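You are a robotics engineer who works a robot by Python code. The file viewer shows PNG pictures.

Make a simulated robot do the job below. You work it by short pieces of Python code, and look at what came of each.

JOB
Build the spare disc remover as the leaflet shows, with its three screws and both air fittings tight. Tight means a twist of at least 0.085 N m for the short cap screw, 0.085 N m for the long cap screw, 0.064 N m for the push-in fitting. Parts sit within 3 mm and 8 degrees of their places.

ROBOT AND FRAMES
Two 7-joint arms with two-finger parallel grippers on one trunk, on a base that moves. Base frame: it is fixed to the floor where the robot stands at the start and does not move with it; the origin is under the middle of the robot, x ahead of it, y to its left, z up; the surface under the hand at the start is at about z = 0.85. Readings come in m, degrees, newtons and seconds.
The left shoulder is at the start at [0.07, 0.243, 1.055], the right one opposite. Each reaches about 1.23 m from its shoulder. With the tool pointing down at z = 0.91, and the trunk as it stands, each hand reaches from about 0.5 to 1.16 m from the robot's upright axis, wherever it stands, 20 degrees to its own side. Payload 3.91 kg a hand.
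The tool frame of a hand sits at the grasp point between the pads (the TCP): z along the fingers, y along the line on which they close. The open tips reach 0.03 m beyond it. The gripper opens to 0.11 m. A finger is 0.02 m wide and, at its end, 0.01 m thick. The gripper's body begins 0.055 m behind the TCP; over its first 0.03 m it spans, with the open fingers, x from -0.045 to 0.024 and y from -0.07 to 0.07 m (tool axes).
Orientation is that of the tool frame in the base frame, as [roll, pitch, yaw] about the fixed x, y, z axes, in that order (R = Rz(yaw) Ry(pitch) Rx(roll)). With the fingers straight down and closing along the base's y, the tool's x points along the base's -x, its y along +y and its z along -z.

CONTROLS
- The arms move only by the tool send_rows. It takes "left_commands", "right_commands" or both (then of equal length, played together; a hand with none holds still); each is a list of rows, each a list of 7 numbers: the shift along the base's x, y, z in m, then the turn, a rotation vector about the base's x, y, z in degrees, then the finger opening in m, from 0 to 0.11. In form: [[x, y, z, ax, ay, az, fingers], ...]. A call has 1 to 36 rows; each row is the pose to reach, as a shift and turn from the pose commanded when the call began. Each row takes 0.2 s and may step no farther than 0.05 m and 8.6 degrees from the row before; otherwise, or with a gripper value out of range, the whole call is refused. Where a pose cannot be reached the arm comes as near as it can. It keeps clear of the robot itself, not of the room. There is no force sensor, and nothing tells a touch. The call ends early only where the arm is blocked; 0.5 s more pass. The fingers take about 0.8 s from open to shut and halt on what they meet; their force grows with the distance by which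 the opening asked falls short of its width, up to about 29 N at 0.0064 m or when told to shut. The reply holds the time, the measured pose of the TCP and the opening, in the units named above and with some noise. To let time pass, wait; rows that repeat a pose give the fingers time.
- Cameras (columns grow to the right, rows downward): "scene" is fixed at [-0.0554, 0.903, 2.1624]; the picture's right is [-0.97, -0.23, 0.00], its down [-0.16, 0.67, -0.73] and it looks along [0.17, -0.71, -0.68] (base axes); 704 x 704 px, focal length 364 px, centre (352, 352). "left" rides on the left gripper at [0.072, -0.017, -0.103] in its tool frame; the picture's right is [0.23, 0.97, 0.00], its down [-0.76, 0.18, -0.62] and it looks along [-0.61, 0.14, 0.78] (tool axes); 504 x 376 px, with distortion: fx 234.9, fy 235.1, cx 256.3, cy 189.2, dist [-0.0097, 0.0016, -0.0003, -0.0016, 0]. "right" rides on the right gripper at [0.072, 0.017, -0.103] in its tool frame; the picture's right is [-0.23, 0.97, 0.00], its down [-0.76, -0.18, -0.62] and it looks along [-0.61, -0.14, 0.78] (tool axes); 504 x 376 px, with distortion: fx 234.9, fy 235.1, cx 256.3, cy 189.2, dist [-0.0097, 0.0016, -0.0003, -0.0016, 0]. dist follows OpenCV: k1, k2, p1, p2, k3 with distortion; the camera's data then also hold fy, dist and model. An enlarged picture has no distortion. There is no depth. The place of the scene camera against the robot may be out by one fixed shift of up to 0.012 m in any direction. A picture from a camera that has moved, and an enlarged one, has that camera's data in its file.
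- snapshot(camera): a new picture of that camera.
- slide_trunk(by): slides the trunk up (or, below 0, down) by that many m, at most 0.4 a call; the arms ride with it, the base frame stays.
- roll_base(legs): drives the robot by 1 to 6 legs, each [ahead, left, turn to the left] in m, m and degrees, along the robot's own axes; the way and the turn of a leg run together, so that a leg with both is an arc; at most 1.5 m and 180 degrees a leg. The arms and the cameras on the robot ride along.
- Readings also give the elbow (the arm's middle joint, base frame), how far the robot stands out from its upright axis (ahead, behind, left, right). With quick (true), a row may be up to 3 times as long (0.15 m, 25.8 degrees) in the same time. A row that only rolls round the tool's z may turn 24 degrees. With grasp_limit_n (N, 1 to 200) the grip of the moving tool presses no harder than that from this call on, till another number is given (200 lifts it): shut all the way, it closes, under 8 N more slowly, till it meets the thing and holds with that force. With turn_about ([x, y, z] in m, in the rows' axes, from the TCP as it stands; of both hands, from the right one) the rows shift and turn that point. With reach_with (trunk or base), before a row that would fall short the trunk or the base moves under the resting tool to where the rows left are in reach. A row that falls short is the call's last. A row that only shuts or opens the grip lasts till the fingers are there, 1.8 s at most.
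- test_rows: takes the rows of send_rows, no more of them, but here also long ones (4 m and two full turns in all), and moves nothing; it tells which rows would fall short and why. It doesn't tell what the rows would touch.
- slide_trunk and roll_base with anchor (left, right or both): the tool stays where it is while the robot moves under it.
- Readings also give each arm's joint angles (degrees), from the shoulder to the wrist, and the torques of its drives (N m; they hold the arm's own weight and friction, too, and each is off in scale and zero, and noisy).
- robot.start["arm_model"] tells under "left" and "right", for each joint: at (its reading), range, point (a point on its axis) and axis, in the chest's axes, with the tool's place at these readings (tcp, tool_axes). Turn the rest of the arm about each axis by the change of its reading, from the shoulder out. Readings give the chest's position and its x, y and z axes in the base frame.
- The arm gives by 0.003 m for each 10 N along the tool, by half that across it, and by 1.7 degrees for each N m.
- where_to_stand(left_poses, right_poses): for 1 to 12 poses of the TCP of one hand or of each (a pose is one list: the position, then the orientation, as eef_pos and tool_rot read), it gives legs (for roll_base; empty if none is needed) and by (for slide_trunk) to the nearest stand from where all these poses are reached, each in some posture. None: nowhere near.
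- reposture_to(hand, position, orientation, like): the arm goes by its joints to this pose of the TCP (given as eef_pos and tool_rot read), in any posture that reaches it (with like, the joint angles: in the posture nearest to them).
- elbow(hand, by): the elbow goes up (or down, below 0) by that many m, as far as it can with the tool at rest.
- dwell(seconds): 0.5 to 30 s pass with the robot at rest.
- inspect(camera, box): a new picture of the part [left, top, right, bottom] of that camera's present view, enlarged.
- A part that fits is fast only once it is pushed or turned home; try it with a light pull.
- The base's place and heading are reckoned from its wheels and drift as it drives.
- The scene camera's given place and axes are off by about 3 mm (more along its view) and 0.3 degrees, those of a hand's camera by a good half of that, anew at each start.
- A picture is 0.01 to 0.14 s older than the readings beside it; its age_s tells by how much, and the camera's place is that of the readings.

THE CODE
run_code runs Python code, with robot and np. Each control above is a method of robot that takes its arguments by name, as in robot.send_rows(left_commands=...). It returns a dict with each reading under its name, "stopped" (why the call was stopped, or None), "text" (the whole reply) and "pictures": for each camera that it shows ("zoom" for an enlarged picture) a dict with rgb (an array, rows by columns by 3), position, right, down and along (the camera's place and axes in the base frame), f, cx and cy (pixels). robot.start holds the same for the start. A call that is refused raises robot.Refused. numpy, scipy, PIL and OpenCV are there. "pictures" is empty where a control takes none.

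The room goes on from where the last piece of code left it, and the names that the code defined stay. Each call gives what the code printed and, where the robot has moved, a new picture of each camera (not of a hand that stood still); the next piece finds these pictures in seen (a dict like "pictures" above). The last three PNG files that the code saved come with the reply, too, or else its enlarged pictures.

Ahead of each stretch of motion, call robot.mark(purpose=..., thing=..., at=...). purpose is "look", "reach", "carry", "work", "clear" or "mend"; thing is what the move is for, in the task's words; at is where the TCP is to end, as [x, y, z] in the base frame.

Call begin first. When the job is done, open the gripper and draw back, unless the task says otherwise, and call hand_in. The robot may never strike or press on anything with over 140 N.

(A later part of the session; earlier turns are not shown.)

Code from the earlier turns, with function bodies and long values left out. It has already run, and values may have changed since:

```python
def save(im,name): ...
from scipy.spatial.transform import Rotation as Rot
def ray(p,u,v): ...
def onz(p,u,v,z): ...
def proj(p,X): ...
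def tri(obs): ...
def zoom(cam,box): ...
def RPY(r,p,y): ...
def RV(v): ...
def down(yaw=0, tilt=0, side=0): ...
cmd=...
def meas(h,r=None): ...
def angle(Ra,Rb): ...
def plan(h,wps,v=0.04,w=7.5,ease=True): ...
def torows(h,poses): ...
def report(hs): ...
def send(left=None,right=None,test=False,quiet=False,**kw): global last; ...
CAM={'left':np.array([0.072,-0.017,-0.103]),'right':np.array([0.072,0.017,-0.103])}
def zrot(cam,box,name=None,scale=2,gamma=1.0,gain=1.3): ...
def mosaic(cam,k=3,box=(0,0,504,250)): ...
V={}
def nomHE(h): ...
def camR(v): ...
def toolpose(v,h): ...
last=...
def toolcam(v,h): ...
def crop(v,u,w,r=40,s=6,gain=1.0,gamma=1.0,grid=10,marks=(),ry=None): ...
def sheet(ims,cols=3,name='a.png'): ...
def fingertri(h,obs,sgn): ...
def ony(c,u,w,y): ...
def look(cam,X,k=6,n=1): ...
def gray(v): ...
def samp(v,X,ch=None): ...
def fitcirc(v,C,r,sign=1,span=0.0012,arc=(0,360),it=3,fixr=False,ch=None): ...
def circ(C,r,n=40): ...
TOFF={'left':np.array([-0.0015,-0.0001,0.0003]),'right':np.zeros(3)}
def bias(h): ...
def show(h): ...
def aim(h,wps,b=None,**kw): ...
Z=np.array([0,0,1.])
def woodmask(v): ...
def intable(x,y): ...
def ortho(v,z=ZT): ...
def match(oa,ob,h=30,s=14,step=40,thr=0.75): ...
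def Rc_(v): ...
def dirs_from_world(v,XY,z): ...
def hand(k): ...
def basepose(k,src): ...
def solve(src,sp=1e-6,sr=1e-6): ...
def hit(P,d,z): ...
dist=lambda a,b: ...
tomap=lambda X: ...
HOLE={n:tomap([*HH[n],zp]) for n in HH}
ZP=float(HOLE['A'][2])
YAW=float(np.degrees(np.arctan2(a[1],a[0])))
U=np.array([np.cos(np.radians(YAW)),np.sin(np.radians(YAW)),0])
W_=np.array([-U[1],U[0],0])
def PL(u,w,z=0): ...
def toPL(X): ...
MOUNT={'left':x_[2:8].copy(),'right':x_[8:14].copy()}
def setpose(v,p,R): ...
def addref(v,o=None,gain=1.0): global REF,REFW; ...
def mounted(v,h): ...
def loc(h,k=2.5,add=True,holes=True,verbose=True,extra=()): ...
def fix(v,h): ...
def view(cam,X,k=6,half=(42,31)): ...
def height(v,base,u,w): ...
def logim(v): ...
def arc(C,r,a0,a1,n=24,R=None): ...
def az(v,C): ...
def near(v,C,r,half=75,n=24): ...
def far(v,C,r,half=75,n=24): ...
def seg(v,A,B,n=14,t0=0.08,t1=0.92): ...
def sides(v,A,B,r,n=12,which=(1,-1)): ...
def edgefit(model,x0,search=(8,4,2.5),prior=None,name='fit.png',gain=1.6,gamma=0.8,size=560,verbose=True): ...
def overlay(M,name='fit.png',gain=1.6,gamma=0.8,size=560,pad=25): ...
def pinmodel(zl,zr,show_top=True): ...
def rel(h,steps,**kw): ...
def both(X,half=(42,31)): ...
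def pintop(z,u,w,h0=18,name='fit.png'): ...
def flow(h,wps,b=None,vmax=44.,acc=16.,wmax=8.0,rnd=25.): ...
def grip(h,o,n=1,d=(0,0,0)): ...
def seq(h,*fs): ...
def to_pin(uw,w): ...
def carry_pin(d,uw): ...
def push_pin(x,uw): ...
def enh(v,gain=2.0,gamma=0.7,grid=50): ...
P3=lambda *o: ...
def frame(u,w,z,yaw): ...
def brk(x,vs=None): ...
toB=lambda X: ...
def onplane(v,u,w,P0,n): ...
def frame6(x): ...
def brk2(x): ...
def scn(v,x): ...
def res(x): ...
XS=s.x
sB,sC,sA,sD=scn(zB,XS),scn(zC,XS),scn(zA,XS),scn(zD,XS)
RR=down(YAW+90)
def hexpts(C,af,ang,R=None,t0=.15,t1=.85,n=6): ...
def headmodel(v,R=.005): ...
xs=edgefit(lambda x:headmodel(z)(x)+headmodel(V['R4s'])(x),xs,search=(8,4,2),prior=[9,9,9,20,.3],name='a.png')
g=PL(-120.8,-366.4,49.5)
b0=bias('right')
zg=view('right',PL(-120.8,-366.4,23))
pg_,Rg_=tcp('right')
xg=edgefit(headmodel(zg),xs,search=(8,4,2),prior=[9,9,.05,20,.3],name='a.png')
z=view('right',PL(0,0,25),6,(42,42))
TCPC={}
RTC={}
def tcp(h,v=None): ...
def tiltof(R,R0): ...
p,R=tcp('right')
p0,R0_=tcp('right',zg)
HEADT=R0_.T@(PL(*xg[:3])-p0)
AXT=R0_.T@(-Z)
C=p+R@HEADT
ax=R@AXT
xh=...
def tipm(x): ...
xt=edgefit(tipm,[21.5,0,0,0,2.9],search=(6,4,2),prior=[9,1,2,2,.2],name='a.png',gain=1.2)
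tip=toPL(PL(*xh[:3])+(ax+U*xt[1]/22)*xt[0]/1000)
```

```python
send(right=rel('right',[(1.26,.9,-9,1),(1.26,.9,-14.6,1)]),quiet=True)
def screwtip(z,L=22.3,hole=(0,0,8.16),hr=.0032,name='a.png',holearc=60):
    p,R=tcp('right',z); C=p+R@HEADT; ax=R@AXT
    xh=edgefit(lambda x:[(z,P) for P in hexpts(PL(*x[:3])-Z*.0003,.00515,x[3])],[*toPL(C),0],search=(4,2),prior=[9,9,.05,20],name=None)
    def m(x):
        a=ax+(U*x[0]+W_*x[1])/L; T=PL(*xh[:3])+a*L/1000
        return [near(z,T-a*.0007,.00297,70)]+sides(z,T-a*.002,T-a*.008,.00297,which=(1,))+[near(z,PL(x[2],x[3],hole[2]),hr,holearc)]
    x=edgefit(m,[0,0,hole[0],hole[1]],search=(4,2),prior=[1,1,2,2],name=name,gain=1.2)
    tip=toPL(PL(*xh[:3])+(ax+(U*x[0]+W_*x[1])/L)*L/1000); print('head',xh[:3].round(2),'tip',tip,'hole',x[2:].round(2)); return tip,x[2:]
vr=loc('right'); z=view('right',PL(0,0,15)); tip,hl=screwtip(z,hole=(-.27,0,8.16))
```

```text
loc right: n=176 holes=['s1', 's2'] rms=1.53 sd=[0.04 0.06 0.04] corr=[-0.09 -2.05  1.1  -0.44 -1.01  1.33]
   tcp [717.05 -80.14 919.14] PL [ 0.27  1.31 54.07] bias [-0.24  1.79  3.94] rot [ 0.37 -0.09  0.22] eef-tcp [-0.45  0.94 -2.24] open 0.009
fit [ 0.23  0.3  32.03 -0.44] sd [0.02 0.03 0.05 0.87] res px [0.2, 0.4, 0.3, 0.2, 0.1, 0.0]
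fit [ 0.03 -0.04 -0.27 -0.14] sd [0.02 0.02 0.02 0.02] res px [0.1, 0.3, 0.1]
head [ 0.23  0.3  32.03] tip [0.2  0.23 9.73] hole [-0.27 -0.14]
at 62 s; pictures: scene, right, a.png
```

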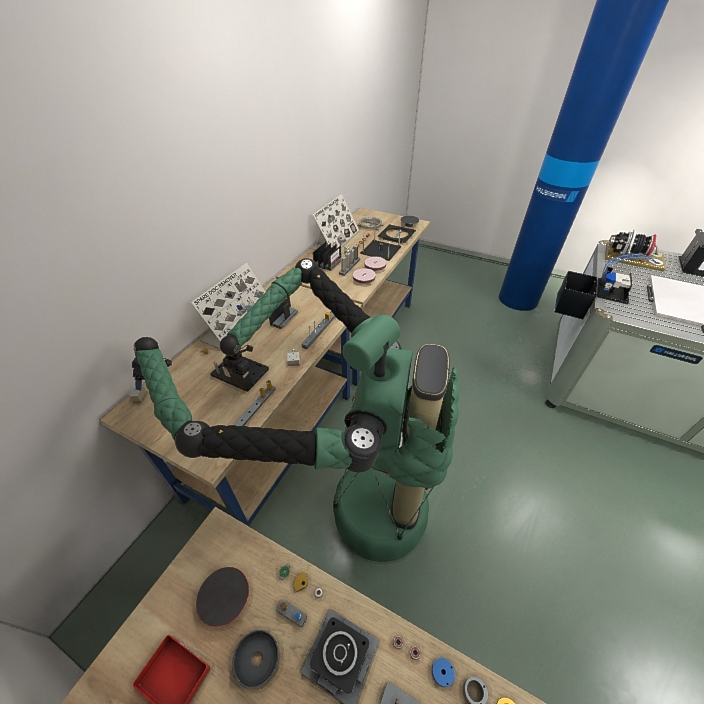

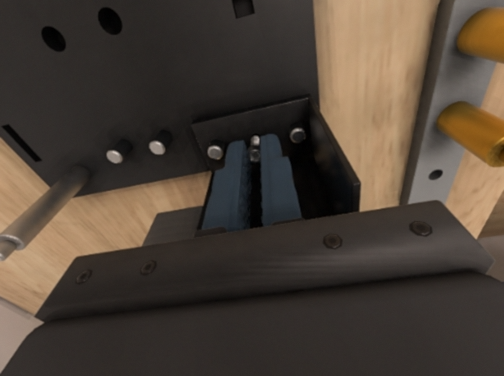

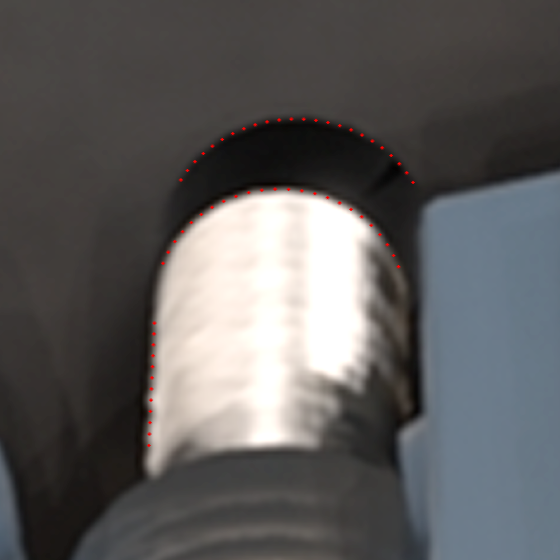

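```python
send(right=rel('right',[(-.45,-.35,-1,1),(-.45,-.35,-4,1),(-.45,-.35,-11.8,2)]),quiet=True)
vr=loc('right'); z=view('right',PL(0,0,15)); p,R=tcp('right'); C=p+R@HEADT; print('head pred',toPL(C))
xh=edgefit(lambda x:[(z,P) for P in hexpts(PL(*x[:3])-Z*.0003,.00515,x[3])]+[(z,arc(PL(*x[:3])-Z*.0005,.00493,40,120,R=RV([0,0,YAW])))],[*toPL(C),0],search=(8,4,2),prior=[9,9,.05,20],name=None)
save(crop(z,252,186,170,2,1.6,.8,0),'a.png'); print(last['right_joint torques'])
```

```text
loc right: n=149 holes=['s1', 's2'] rms=0.43 sd=[0.04 0.06 0.04] corr=[-0.84 -1.13  0.45  1.22 -1.39 -0.41]
   tcp [716.33 -80.26 906.78] PL [-0.4   1.04 41.71] bias [-0.44  1.91  3.38] rot [ 0.23 -0.17  0.24] eef-tcp [-1.53  0.16 -0.78] open 0.009
head pred [-0.39  0.12 19.66]
fit [-0.37  0.08 19.69 -0.33] sd [0.02 0.04 0.07 0.93] res px [0.2, 1.1, 0.2, 0.5, 0.7, 0.2, 0.6]
[37.52, 6.8, 18.44, -5.14, 0.44, 0.23, 0.03]
at 63 s; pictures: scene, right, a.png
```

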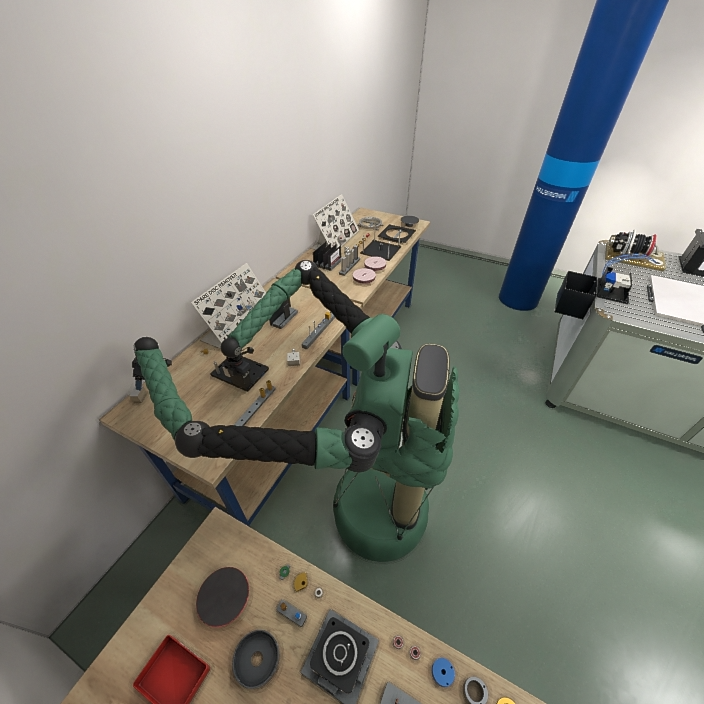

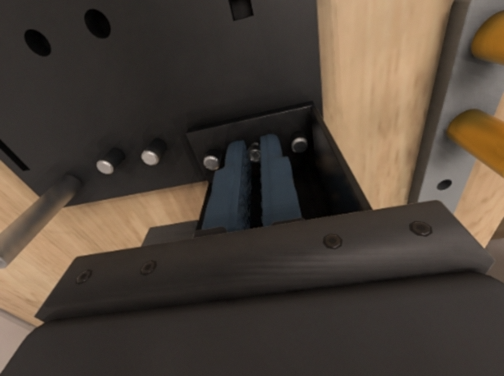

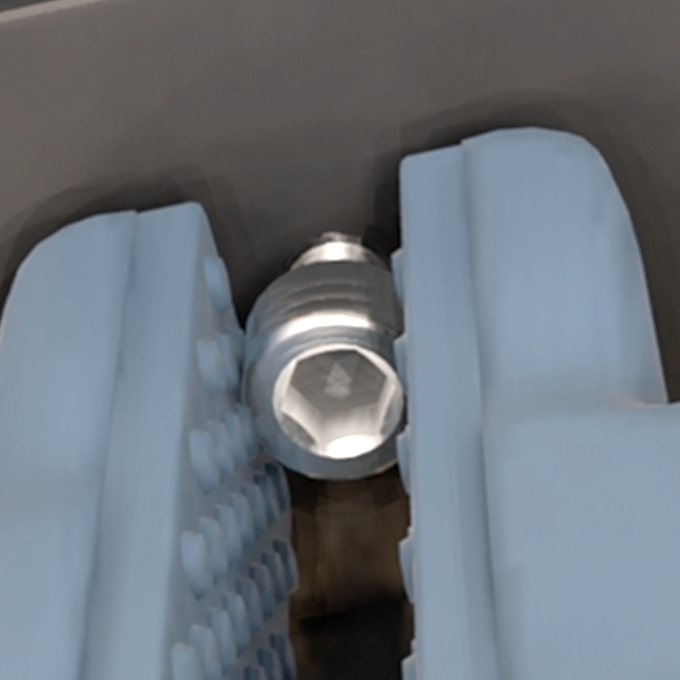

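```python
robot.mark(purpose='clear',thing='short cap screw',at=PL(0,1,42).tolist())
send(right=grip('right',.022,1),quiet=True)
vr=loc('right'); z=view('right',PL(0,0,15))
def headat(z,u,w,h,ang=0,name='a.png',search=(12,6,3,2),pv=.05,R=.00493):
    return edgefit(headmodel(z,R),[u,w,h,ang,5.15],search=search,prior=[2,pv,9,20,.05],name=name)
save(crop(z,252,186,170,2,1.6,.8),'b.png')
```

```text
loc right: n=146 holes=['s1', 's2'] rms=0.51 sd=[0.04 0.06 0.04] corr=[-0.1  -0.35  1.43 -1.78 -1.61 -1.29]
   tcp [716.12 -80.07 907.44] PL [-0.64  1.17 42.37] bias [-0.65  2.1   4.04] rot [ 0.34 -0.1   0.26] eef-tcp [-0.62  0.27 -0.24] open 0.0222
at 64 s; pictures: scene, right, b.png
```

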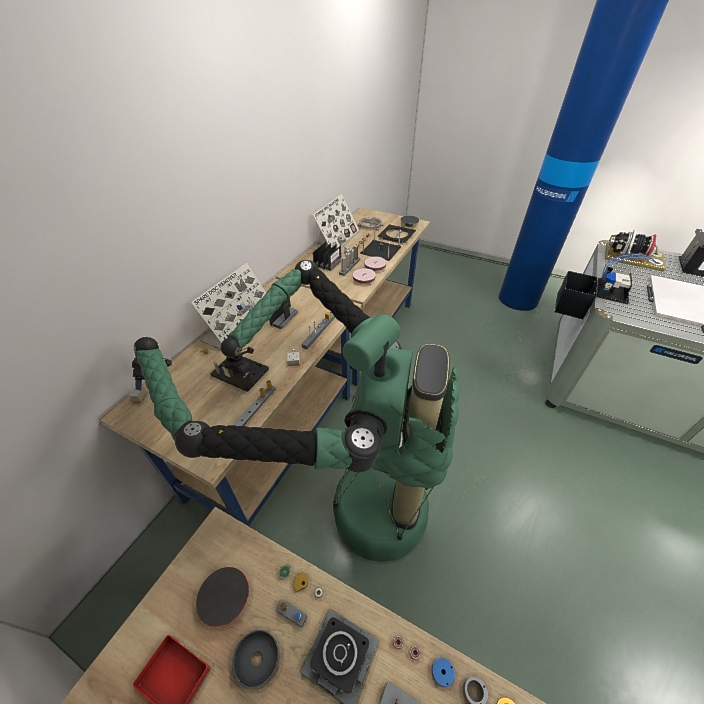

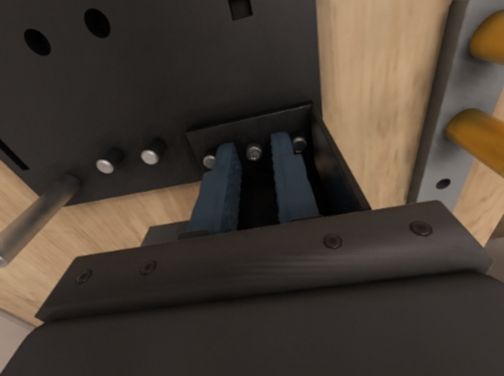

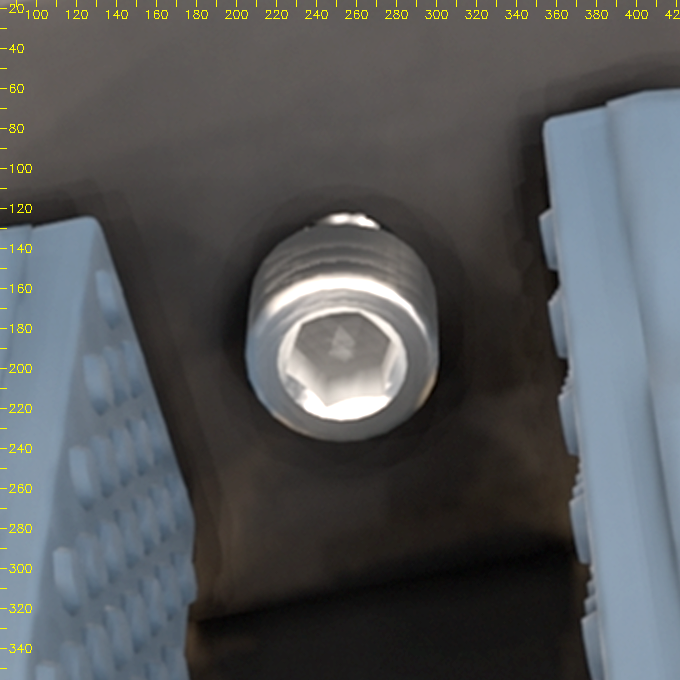

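```python
xS=headat(z,-.2,-.05,18.4)
V['S0']=z
zz=view('right',PL(0,0,15),6,(60,31))
for u in (-28,28):
    edgefit(lambda x:[far(zz,PL(x[0],x[1],17),.005,80)],[u,0],search=(5,3,2),name=None)
zk=zoom('scene',[300,285,360,345]); sk=scn(zk,XS); save(zk['rgb'],'b.png')
```

```text
fit [-0.19 -0.78 19.14  0.14  5.13] sd [0.04 0.16 0.28 0.92 0.02] res px [0.1, 0.1, 0.3, 0.2, 0.5, 0.8, 0.2, 0.4, 0.1]
fit [-27.92   0.12] sd [0.02 0.02] res px [0.2]
fit [27.87 -0.03] sd [0.02 0.02] res px [0.0]
at 64 s; pictures: a.png, b.png
```

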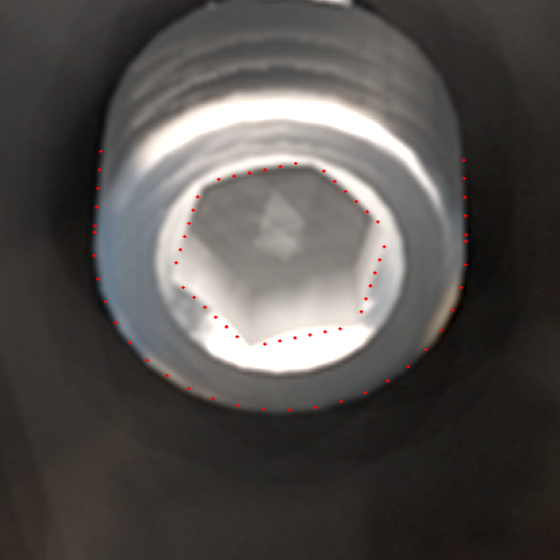

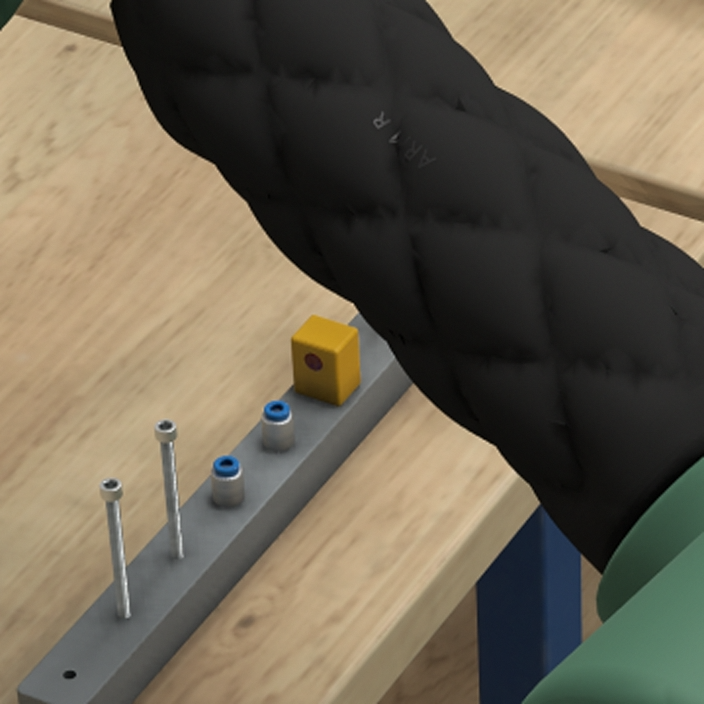

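```python
print(last['text'].split('right joints allow')[1][:60])
e1,e2=onz(sB,453,176,ZP+.110),onz(sB,534,200,ZP+.110); print(toPL(e1),toPL(e2))
b0=bias('right'); b0=(b0[0]-Z*.0007,b0[1])
RK=down(YAW); pk=PL(-125,-648,195)
robot.mark(purpose='reach',thing='hex key',at=pk.tolist())
pb=flow('right',[(PL(0,0,80),RR,.022,25),(PL(0,-70,130),RR,.03),(PL(-100,-480,200),down(YAW+20),.05),(pk,RK,.05)],b0)
send(right=pb,test=True)
send(right=pb,quiet=True)
vr=loc('right'); V['K0']=fix(mosaic('right',3),'right'); save(enh(V['K0'],1.3,.8),'a.png')
```

```text
a turn about the tool's z of: [180.0, -160.0]
trunk travel 
[ -82.95 -645.92  110.  ] [-162.53 -647.07  110.  ]
every row is in reach
loc right: n=400 holes=[] rms=0.21 sd=[0.09 0.29 0.28] corr=[ 1.98  1.53 -0.21  0.43  2.59  3.42]
   tcp [ 444.17 -682.32 1058.32] PL [-124.62 -647.9   193.25] bias [-0.25  2.11  1.59] rot [0.08 0.03 0.02] eef-tcp [-1.27  0.42  0.08] open 0.0499
at 71 s; pictures: scene, right, a.png
```

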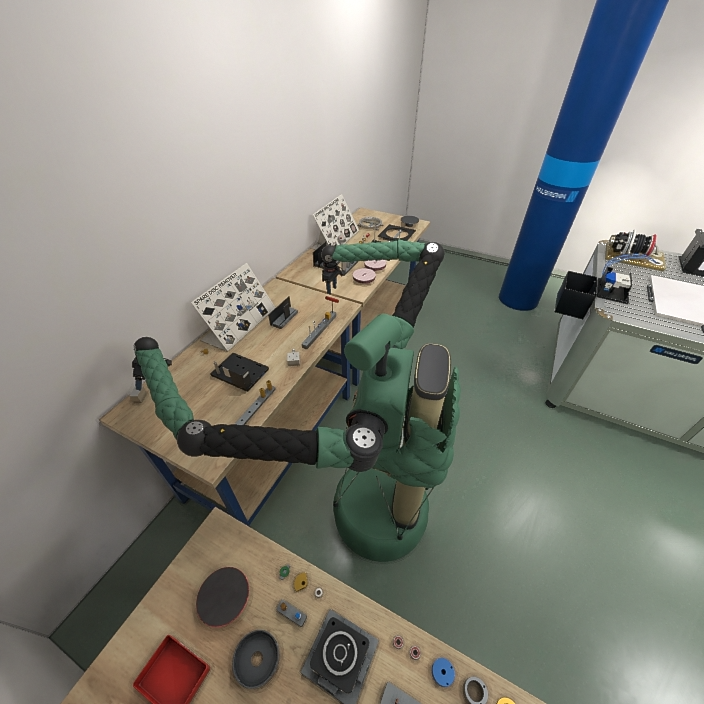

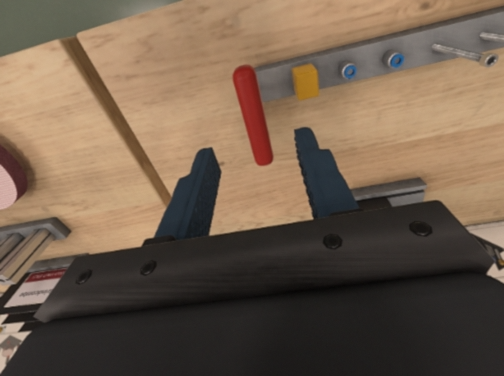

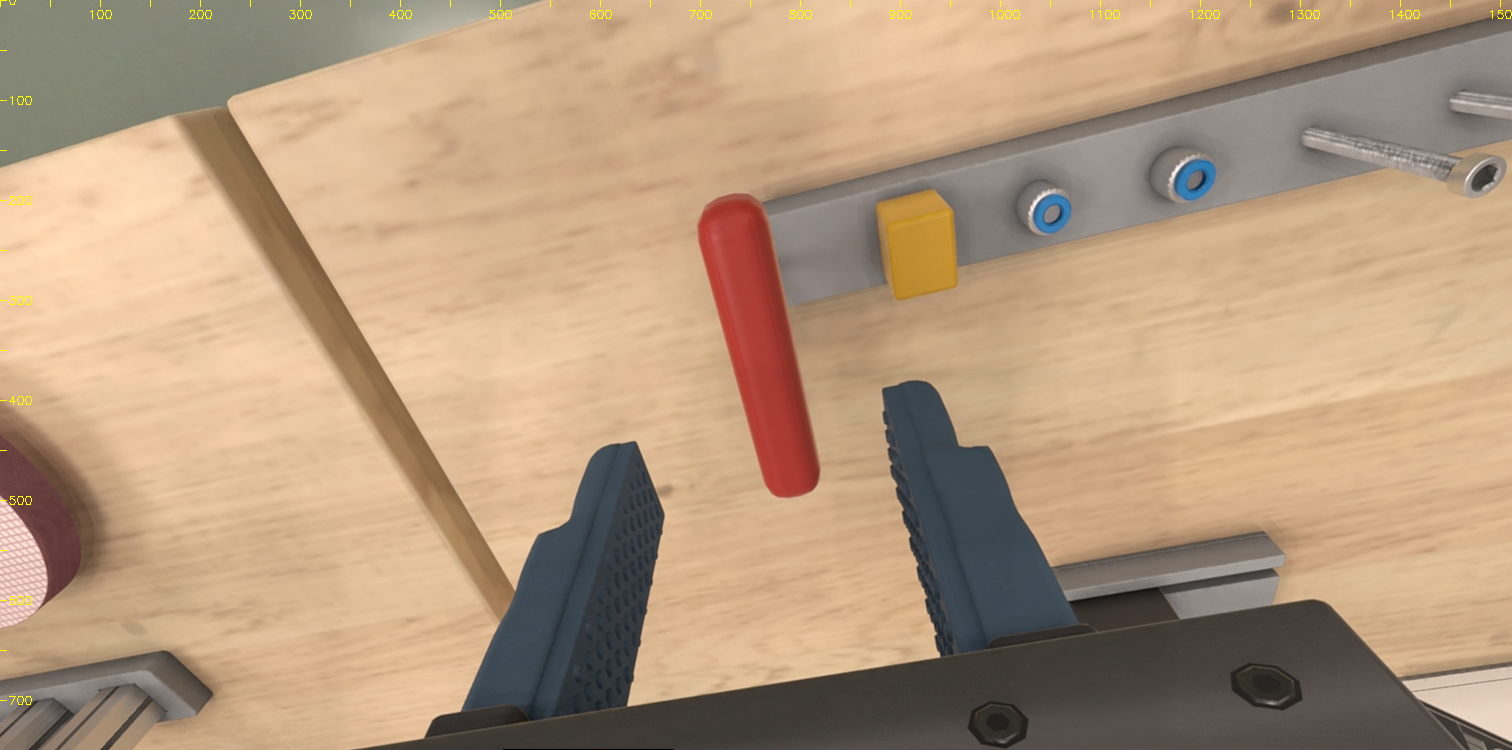

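```python
addref(V['K0'],gain=0.3)
V['K0h']=view('right',PL(-122,-647,110),6,(42,62)); V['K0f']=view('right',PL(-120,-550,25),6,(80,35)); V['K0l']=view('right',PL(-120,-457,60),6,(42,31))
def handle(vs):
    def m(x):
        C=PL(*x[:3]); d=RV([0,0,x[3]])@RV(-W_*x[5])@U; M=[]
        for v in vs: M+=sides(v,C-d*.033,C+d*.033,x[4]/1000,n=20)
        return M
    return m
xk=edgefit(handle([V['K0h'],sB]),[-122,-647,110,0,9,0],search=(12,6,3,2),prior=[.01,9,9,5,2,1],name='a.png',gain=1.2,size=700)
save(enh(V['K0f'],1.3,.8),'b.png')
```

```text
fit [-122.   -648.    107.94   -0.24   10.     -0.29] sd [0.01 0.05 0.1  0.06 0.04 0.28] res px [0.0, 0.4, 0.0, 0.0]
at 71 s; pictures: a.png, b.png
```

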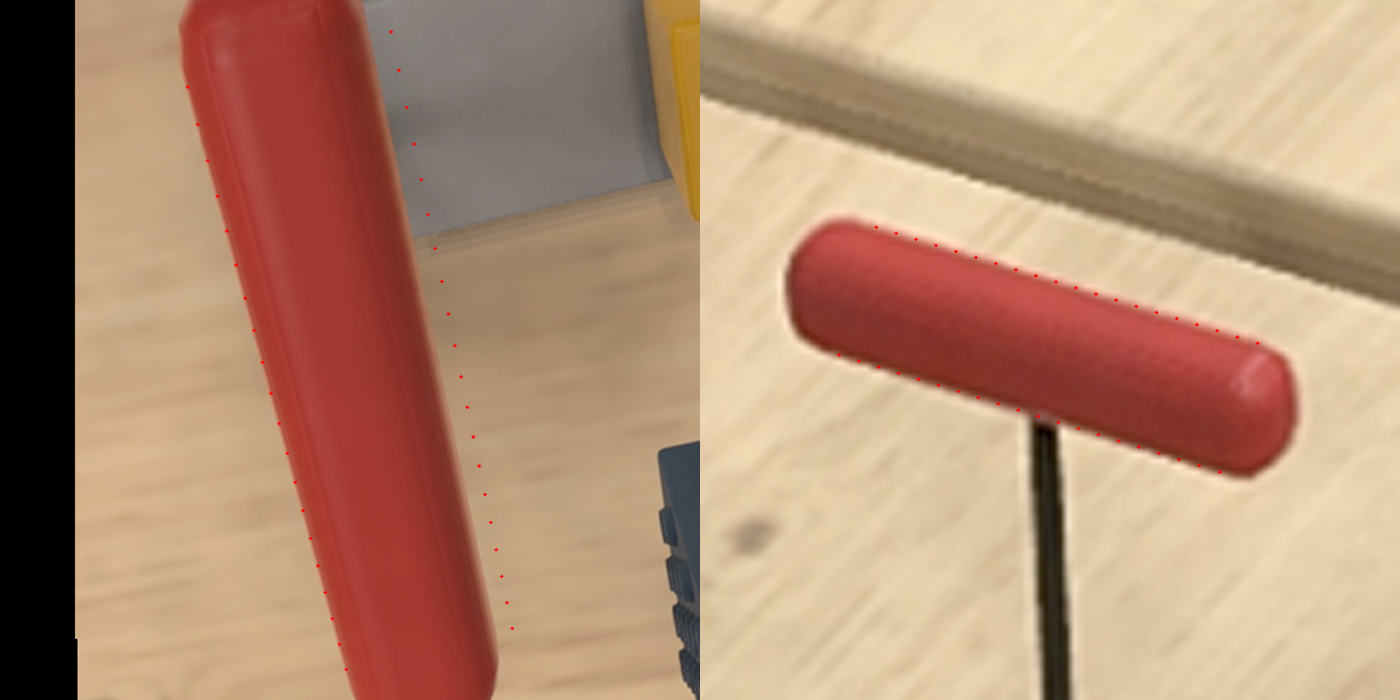

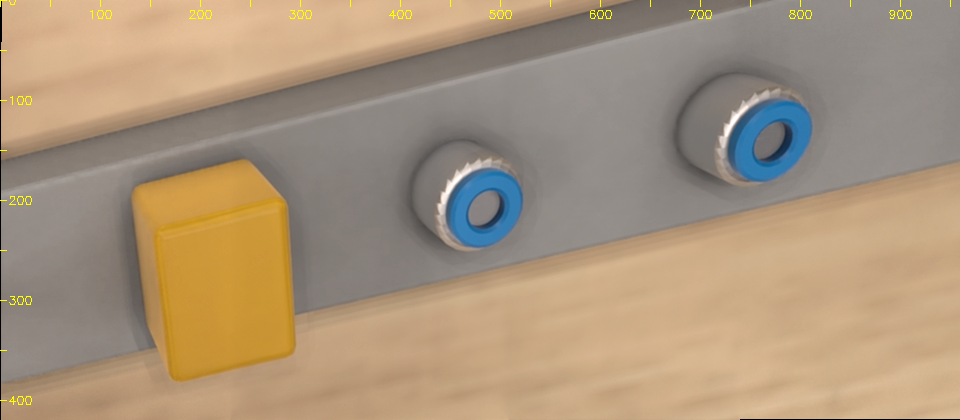

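```python
def handle(vs):
    def m(x):
        C=PL(*x[:3]); d=RV([0,0,x[3]])@U; M=[]
        for i,v in enumerate(vs): M+=sides(v,C-d*.033,C+d*.033,x[4+i]/1000,n=20)
        return M
    return m
xk=edgefit(handle([V['K0h'],sB]),[-122,-649,109,0,8.3,10],search=(8,5,3,2),prior=[.01,9,9,5,2,2],name='a.png',gain=1.2,size=500)
for q in ((735,193),(793,498)):
    print(toPL(onz(V['K0'],*q,ZP+.108)),toPL(onz(V['K0'],*q,ZP+.113)))
xsh=edgefit(lambda x:sides(sB,PL(x[0],-649,20),PL(x[1],-649,90),x[2]/1000,n=25),[-121.5,-121.5,2.7],search=(4,2),name='b.png',gain=1.2)
print('long2',toPL(onz(V['K0'],1310,137,ZP+.0133)),toPL(onz(V['K0'],1484,176,ZP+.088)),'long1',toPL(onz(V['K0'],1458,101,ZP+.0133)))
print(toPL(onz(V['K0'],790,306,ZP+.0133)),toPL(onz(V['K0'],768,215,ZP+.0133)))
```

```text
fit [-122.   -649.45  106.64   -0.23    8.75   10.06] sd [0.01 0.02 0.1  0.03 0.01 0.07] res px [0.0, 0.0, 0.0, 0.0]
[-164.63 -646.4   108.  ] [-165.5  -645.97  113.  ]
[ -77.11 -650.7   108.  ] [ -80.32 -650.16  113.  ]
fit [-120.63 -120.27    2.11] sd [0.14 0.14 0.06] res px [0.0, 0.0]
long2 [-120.24 -458.     13.3 ] [-120.96 -457.65   88.  ] long1 [-120.25 -412.41   13.3 ]
[-104.56 -643.75   13.3 ] [-138.49 -644.73   13.3 ]
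at 71 s; pictures: a.png, b.png
```

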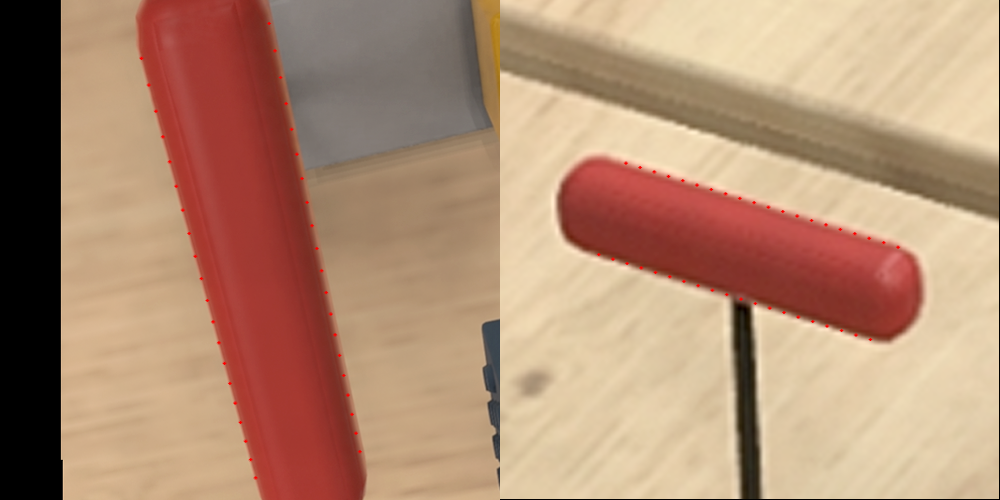

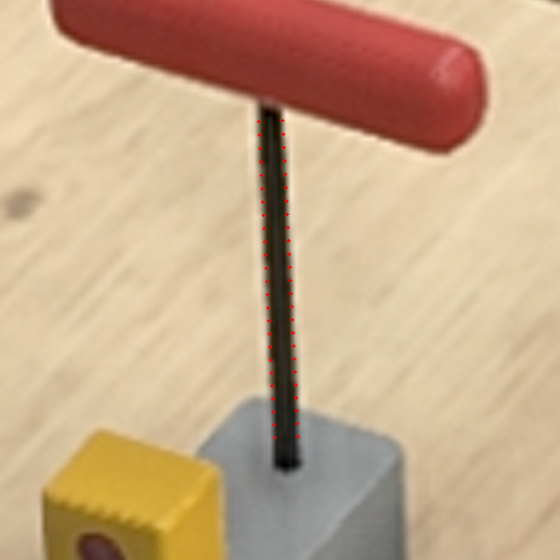

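```python
Ro=down(YAW+179,25); po=PL(290,62,225)-Ro@CAM['left']; print(toPL(po),po)
pa=flow('left',[(PL(255,170,160),down(YAW+100,18),.1),(po,Ro,.11)])
g=PL(-120.7,-649.3,125.5)
pb=flow('right',[(g+Z*.03,RK,.04),(g,RK,.034,18)])
print(len(pa),len(pb)); send(left=pa,right=pb,test=True);
```

```text
[180.94  46.9  162.08] [ 0.9034 -0.078   1.0271]
21 5
every row is in reach
at 71 s; pictures: scene
```

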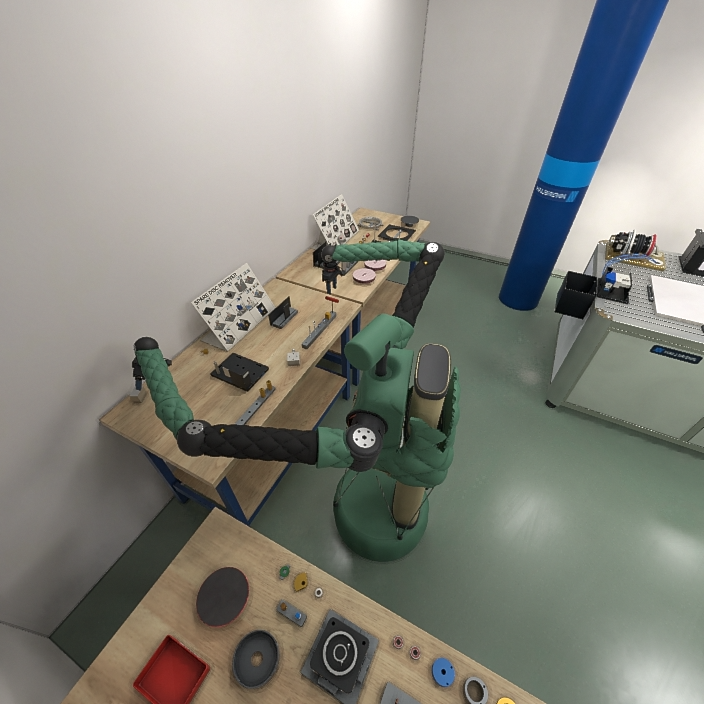

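```python
loc('left',add=False); V['G0']=view('left',PL(370,277,10),6,(42,42))
robot.mark(purpose='reach',thing='hex key',at=g.tolist())
pb=plan('right',[(cmd['right'][0],None,None,1)])*0+pb
send(left=pa,right=pb,quiet=True)
vl=loc('left'); vr=loc('right'); V['K1h']=view('right',PL(-122,-649,110),4,(63,110))
xk=edgefit(handle([V['K0h'],V['K1h']]),[-122,-649.4,108,0,8.75,8.75],search=(8,5,3,2),prior=[.01,9,.5,5,2,2],name='a.png',gain=1.2,size=500)
zl=view('left',PL(0,0,15)); save(enh(zl,2),'b.png'); print(last['left_joint angles'],last['left_elbow'])
```

```text
loc left: n=400 holes=[] rms=0.20 sd=[0.1  0.14 0.11] corr=[-1.24  0.93 -0.55  0.42  0.58  0.4 ]
   tcp [1065.39   86.81  999.61] PL [300.06 244.91 134.54] bias [0.24 0.9  0.54] rot [ 0.17  0.08 -0.04] eef-tcp [-0.79 -0.51 -0.11] open 0.0849
loc left: n=400 holes=['s1', 's2'] rms=0.43 sd=[0.04 0.08 0.07] corr=[ 2.78  0.23 -0.42  1.34  1.07  2.  ]
   tcp [ 903.43  -77.57 1028.56] PL [180.91  47.29 163.49] bias [1.07 1.31 1.51] rot [ 0.07  0.19 -0.13] eef-tcp [-2.13  0.17 -0.16] open 0.1098
loc right: n=400 holes=[] rms=0.21 sd=[0.07 0.13 0.09] corr=[ 0.97  0.76 -0.44 -2.23 -0.16 -0.82]
   tcp [ 447.84 -685.39  991.51] PL [-120.33 -650.04  126.44] bias [-0.07  1.3   2.53] rot [ 0.07 -0.06 -0.27] eef-tcp [-2.44 -0.51 -0.01] open 0.0338
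fit [-122.   -649.1   110.14   -0.23    8.59    8.55] sd [0.01 0.05 0.45 0.02 0.02 0.03] res px [0.0, 0.0, 0.0, 0.0]
[107.3, 3.0, -107.2, 50.4, -53.4, 109.9, 32.1] [0.591, 0.2328, 1.2016]
at 75 s; pictures: scene, right, left, a.png, b.png
```

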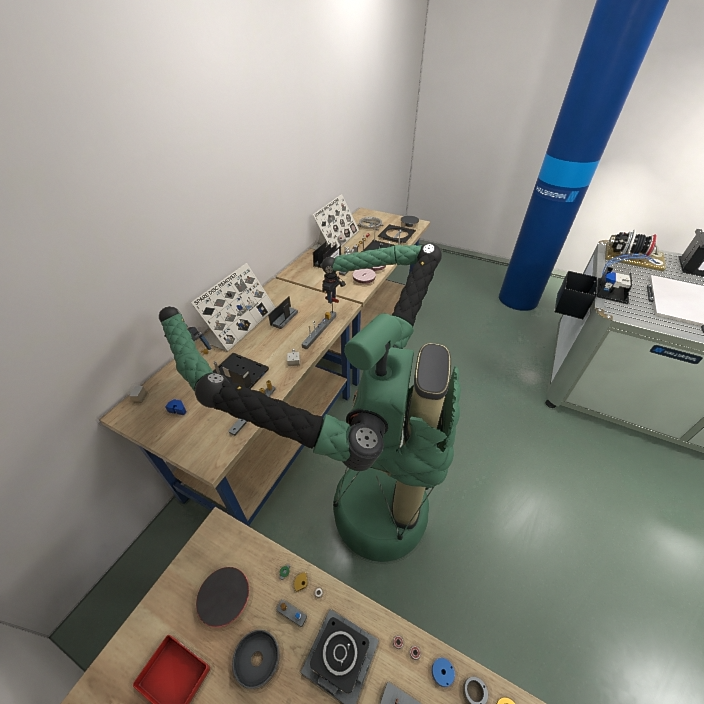

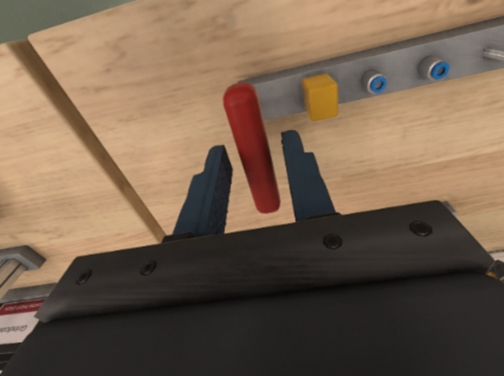

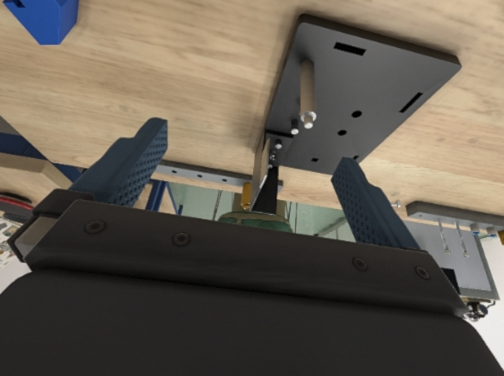

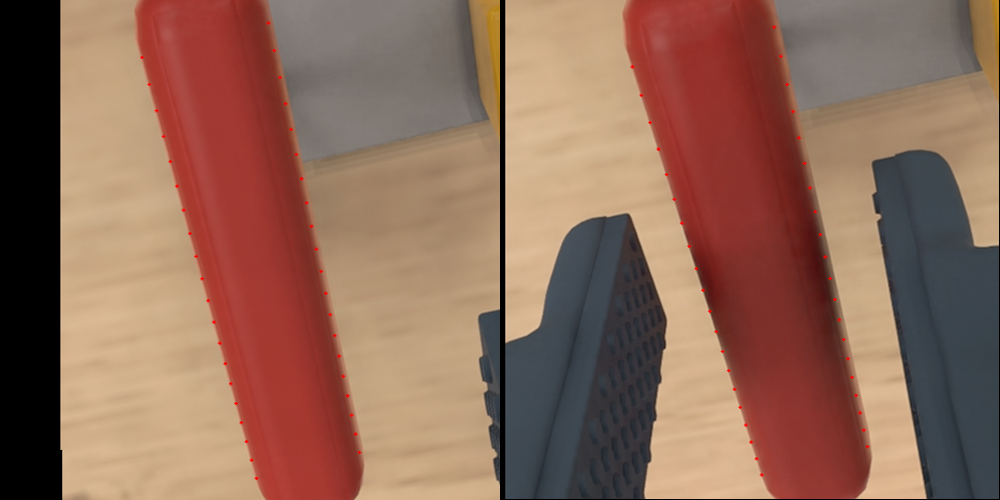

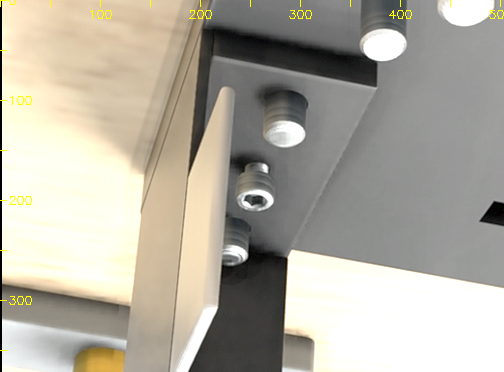

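```python
xS=edgefit(lambda x:headmodel(V['S0'],.00493)(x)+[far(zl,PL(*x[:3])-Z*.0005,.00493,95)]+sides(zl,PL(*x[:3])-Z*.005,PL(*x[:3])-Z*.001,.00493,n=5),[-.2,-.1,18,0,5.15],search=(4,2),prior=[2,2,9,20,.05],name='a.png')
b0=bias('right'); g=PL(-120.7,-649.1,126.4); KEYHOME=g.copy()
send(right=seq('right',lambda:aim('right',[(g,RK,0.024,1)],b0),lambda:grip('right',0,1)),grasp_limit_n=9,quiet=True); print('grip',last['right_opening'])
vr=loc('right'); KEYPOSE=tcp('right'); V['K2h']=view('right',PL(-122,-649,110),4,(63,110))
R180=down(YAW+180); t=PL(0,-50,172)
robot.mark(purpose='carry',thing='hex key',at=t.tolist())
pb=flow('right',[(g+Z*.03,RK,0,14),(g+Z*.062,RK,0),(PL(-10,-500,192),down(YAW+70),0),(PL(0,-130,185),down(YAW+165),0),(t,R180,0)],b0,rnd=40)
print(len(pb)); r=send(right=pb,test=True)
```

```text
fit [-0.03 -0.14 18.02  0.1   5.16] sd [0.01 0.02 0.04 0.96 0.02] res px [0.3, 0.2, 0.1, 0.4, 0.6, 0.8, 0.2, 0.2, 0.2, 0.2, 0.5, 0.7]
grip 0.0177
loc right: n=400 holes=[] rms=0.17 sd=[0.08 0.15 0.1 ] corr=[ 0.69  0.31  0.18 -1.93 -1.78  0.61]
   tcp [ 447.73 -684.26  991.89] PL [-120.7  -648.96  126.82] bias [-0.03  1.44  2.95] rot [-0.01  0.08 -0.22] eef-tcp [-2.13 -0.14 -0.59] open 0.0177
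28
every row is in reach
at 77 s; pictures: scene, right, a.png
```

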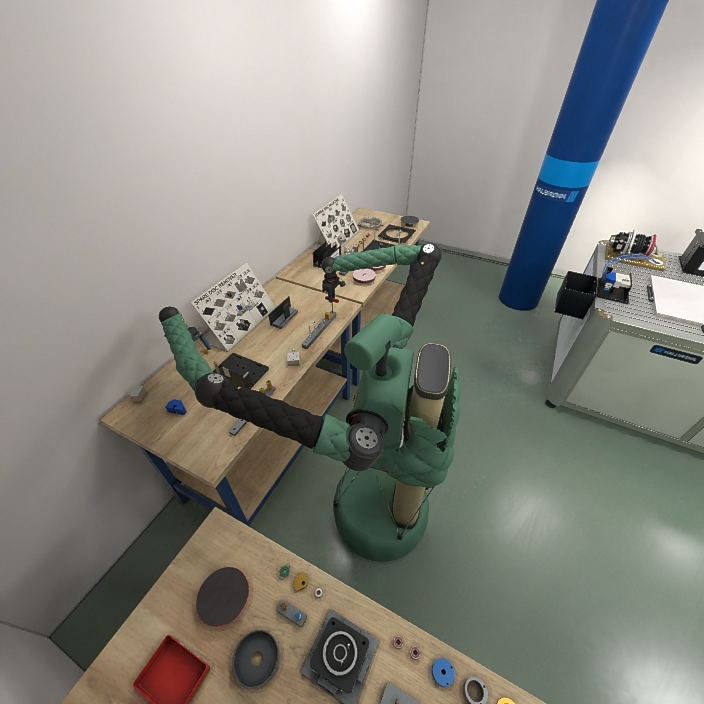

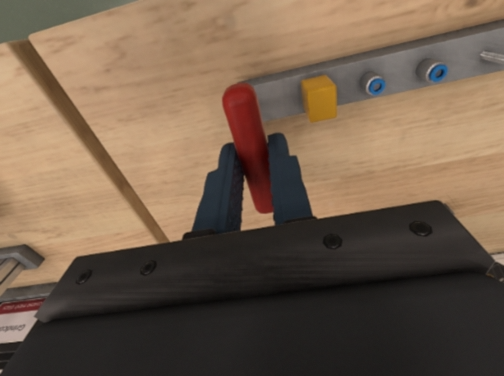

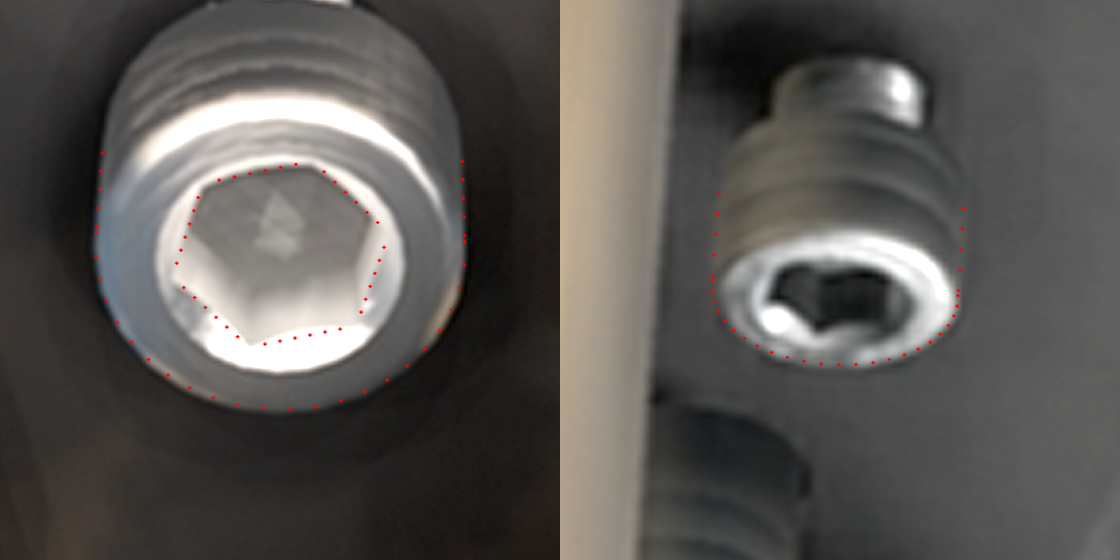

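```python
send(right=pb,quiet=True)
vl=loc('left'); vr=loc('right'); print(last['text'].split('right joints allow')[1][:50])
zl=view('left',PL(0,-50,55),6,(42,42)); save(enh(zl,2),'a.png')
zk=zoom('scene',[205,320,275,390]); sk=scn(zk,XS); save(enh(sk,1.3,.9),'b.png')
```

```text
loc left: n=400 holes=['s1', 's2'] rms=0.37 sd=[0.04 0.08 0.07] corr=[ 3.4  -0.99 -0.49  0.1   0.78  1.91]
   tcp [ 903.42  -78.43 1029.07] PL [181.1   46.46 164.  ] bias [1.07 0.46 2.02] rot [ 0.    0.24 -0.26] eef-tcp [-1.82 -0.37 -0.07] open 0.1098
loc right: n=400 holes=[] rms=0.32 sd=[0.1  0.1  0.08] corr=[ 1.36 -0.22  1.67  2.38  1.69  1.52]
   tcp [ 704.38 -129.55 1038.99] PL [ -0.52 -49.69 173.92] bias [-0.5   1.73  4.45] rot [ 0.42  0.34 -0.12] eef-tcp [-1.28 -0.15 -0.89] open 0.0177
 a turn about the tool's z of: [280.0, -70.0]
trun
at 83 s; pictures: scene, right, a.png, b.png
```

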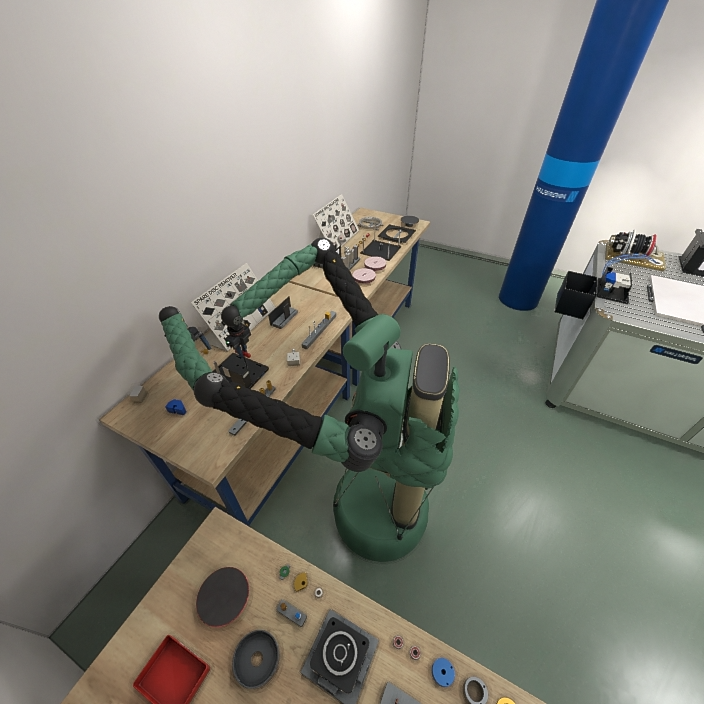

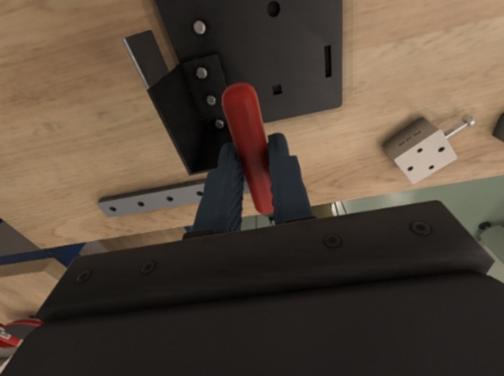

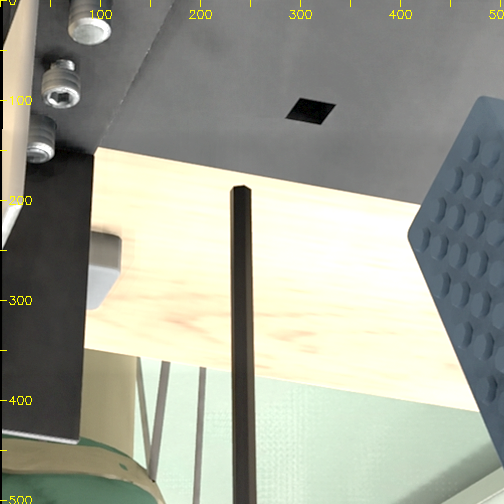

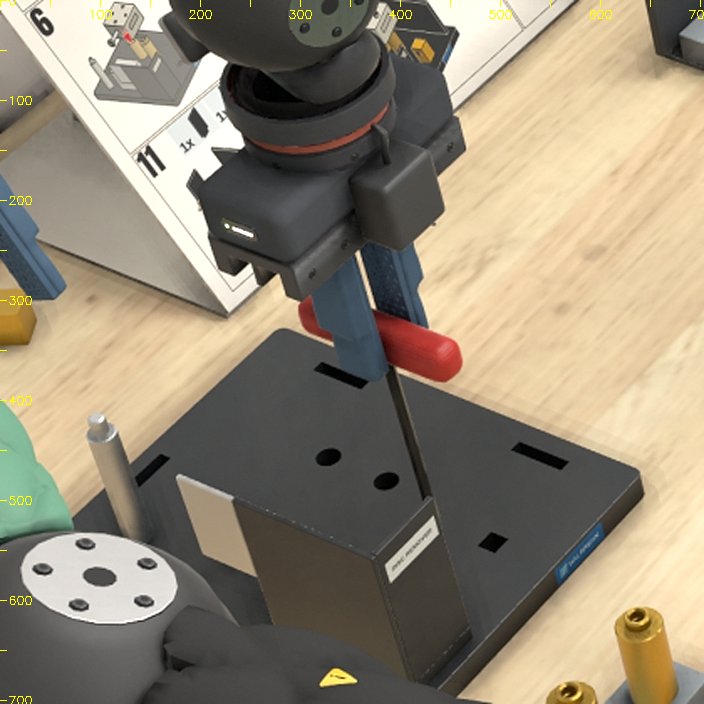

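```python
V['cylR1']=view('right',PL(-125,-245,15),6,(55,42))
def scnlocal(sk):
    o=[]
    for n in ('s1','s2'):
        C,r,e=fitcirc(sk,HOLE[n],.0061,span=0.002); o.append(C-HOLE[n])
    d=np.mean(o,0); sk=dict(sk); sk['position']=sk['position']-d; print('scene shift',d*1000); return sk
sk=scnlocal(sk)
p,R=tcp('right'); p0,R0_=KEYPOSE
def km(x):
    T=PL(*x[:3]); Hc=p+R@(R0_.T@(PL(-120.7,-649.1,108)-p0)); a=(Hc-T)/np.linalg.norm(Hc-T)
    return sides(zl,T+a*.004,T+a*.075,x[3]/1000,n=25)+sides(sk,T+a*.025,T+a*.07,x[4]/1000,n=25)+[near(zl,T+a*.0003,.0026,45,10)]
print(toPL(height(zl,PL(0,-50,0),241,190)))
xk=edgefit(km,[0,-50,56,2.6,2.5],search=(8,4,2),name='a.png',gain=2.5,size=600)
TIPT=R.T@(PL(*xk[:3])-p); print('tip in tool',TIPT*1000, 'vertical as grasped',R0_.T@(-Z)*117)
save(crop(zl,241,215,40,8,4,.7),'b.png'); print(az(zl,PL(*xk[:3]))-YAW)
```

```text
scene shift [0.3541 0.1098 0.    ]
[ -0.49 -48.7   35.65]
fit [  0.24 -48.57  56.26   2.63   2.14] sd [0.09 0.04 0.1  0.02 0.05] res px [0.3, 0.3, 0.5, 0.5, 1.0]
tip in tool [  1.736   -0.5897 117.6463] vertical as grasped [ -0.2522   0.222  116.9995]
20.666308652765686
at 83 s; pictures: a.png, b.png
```

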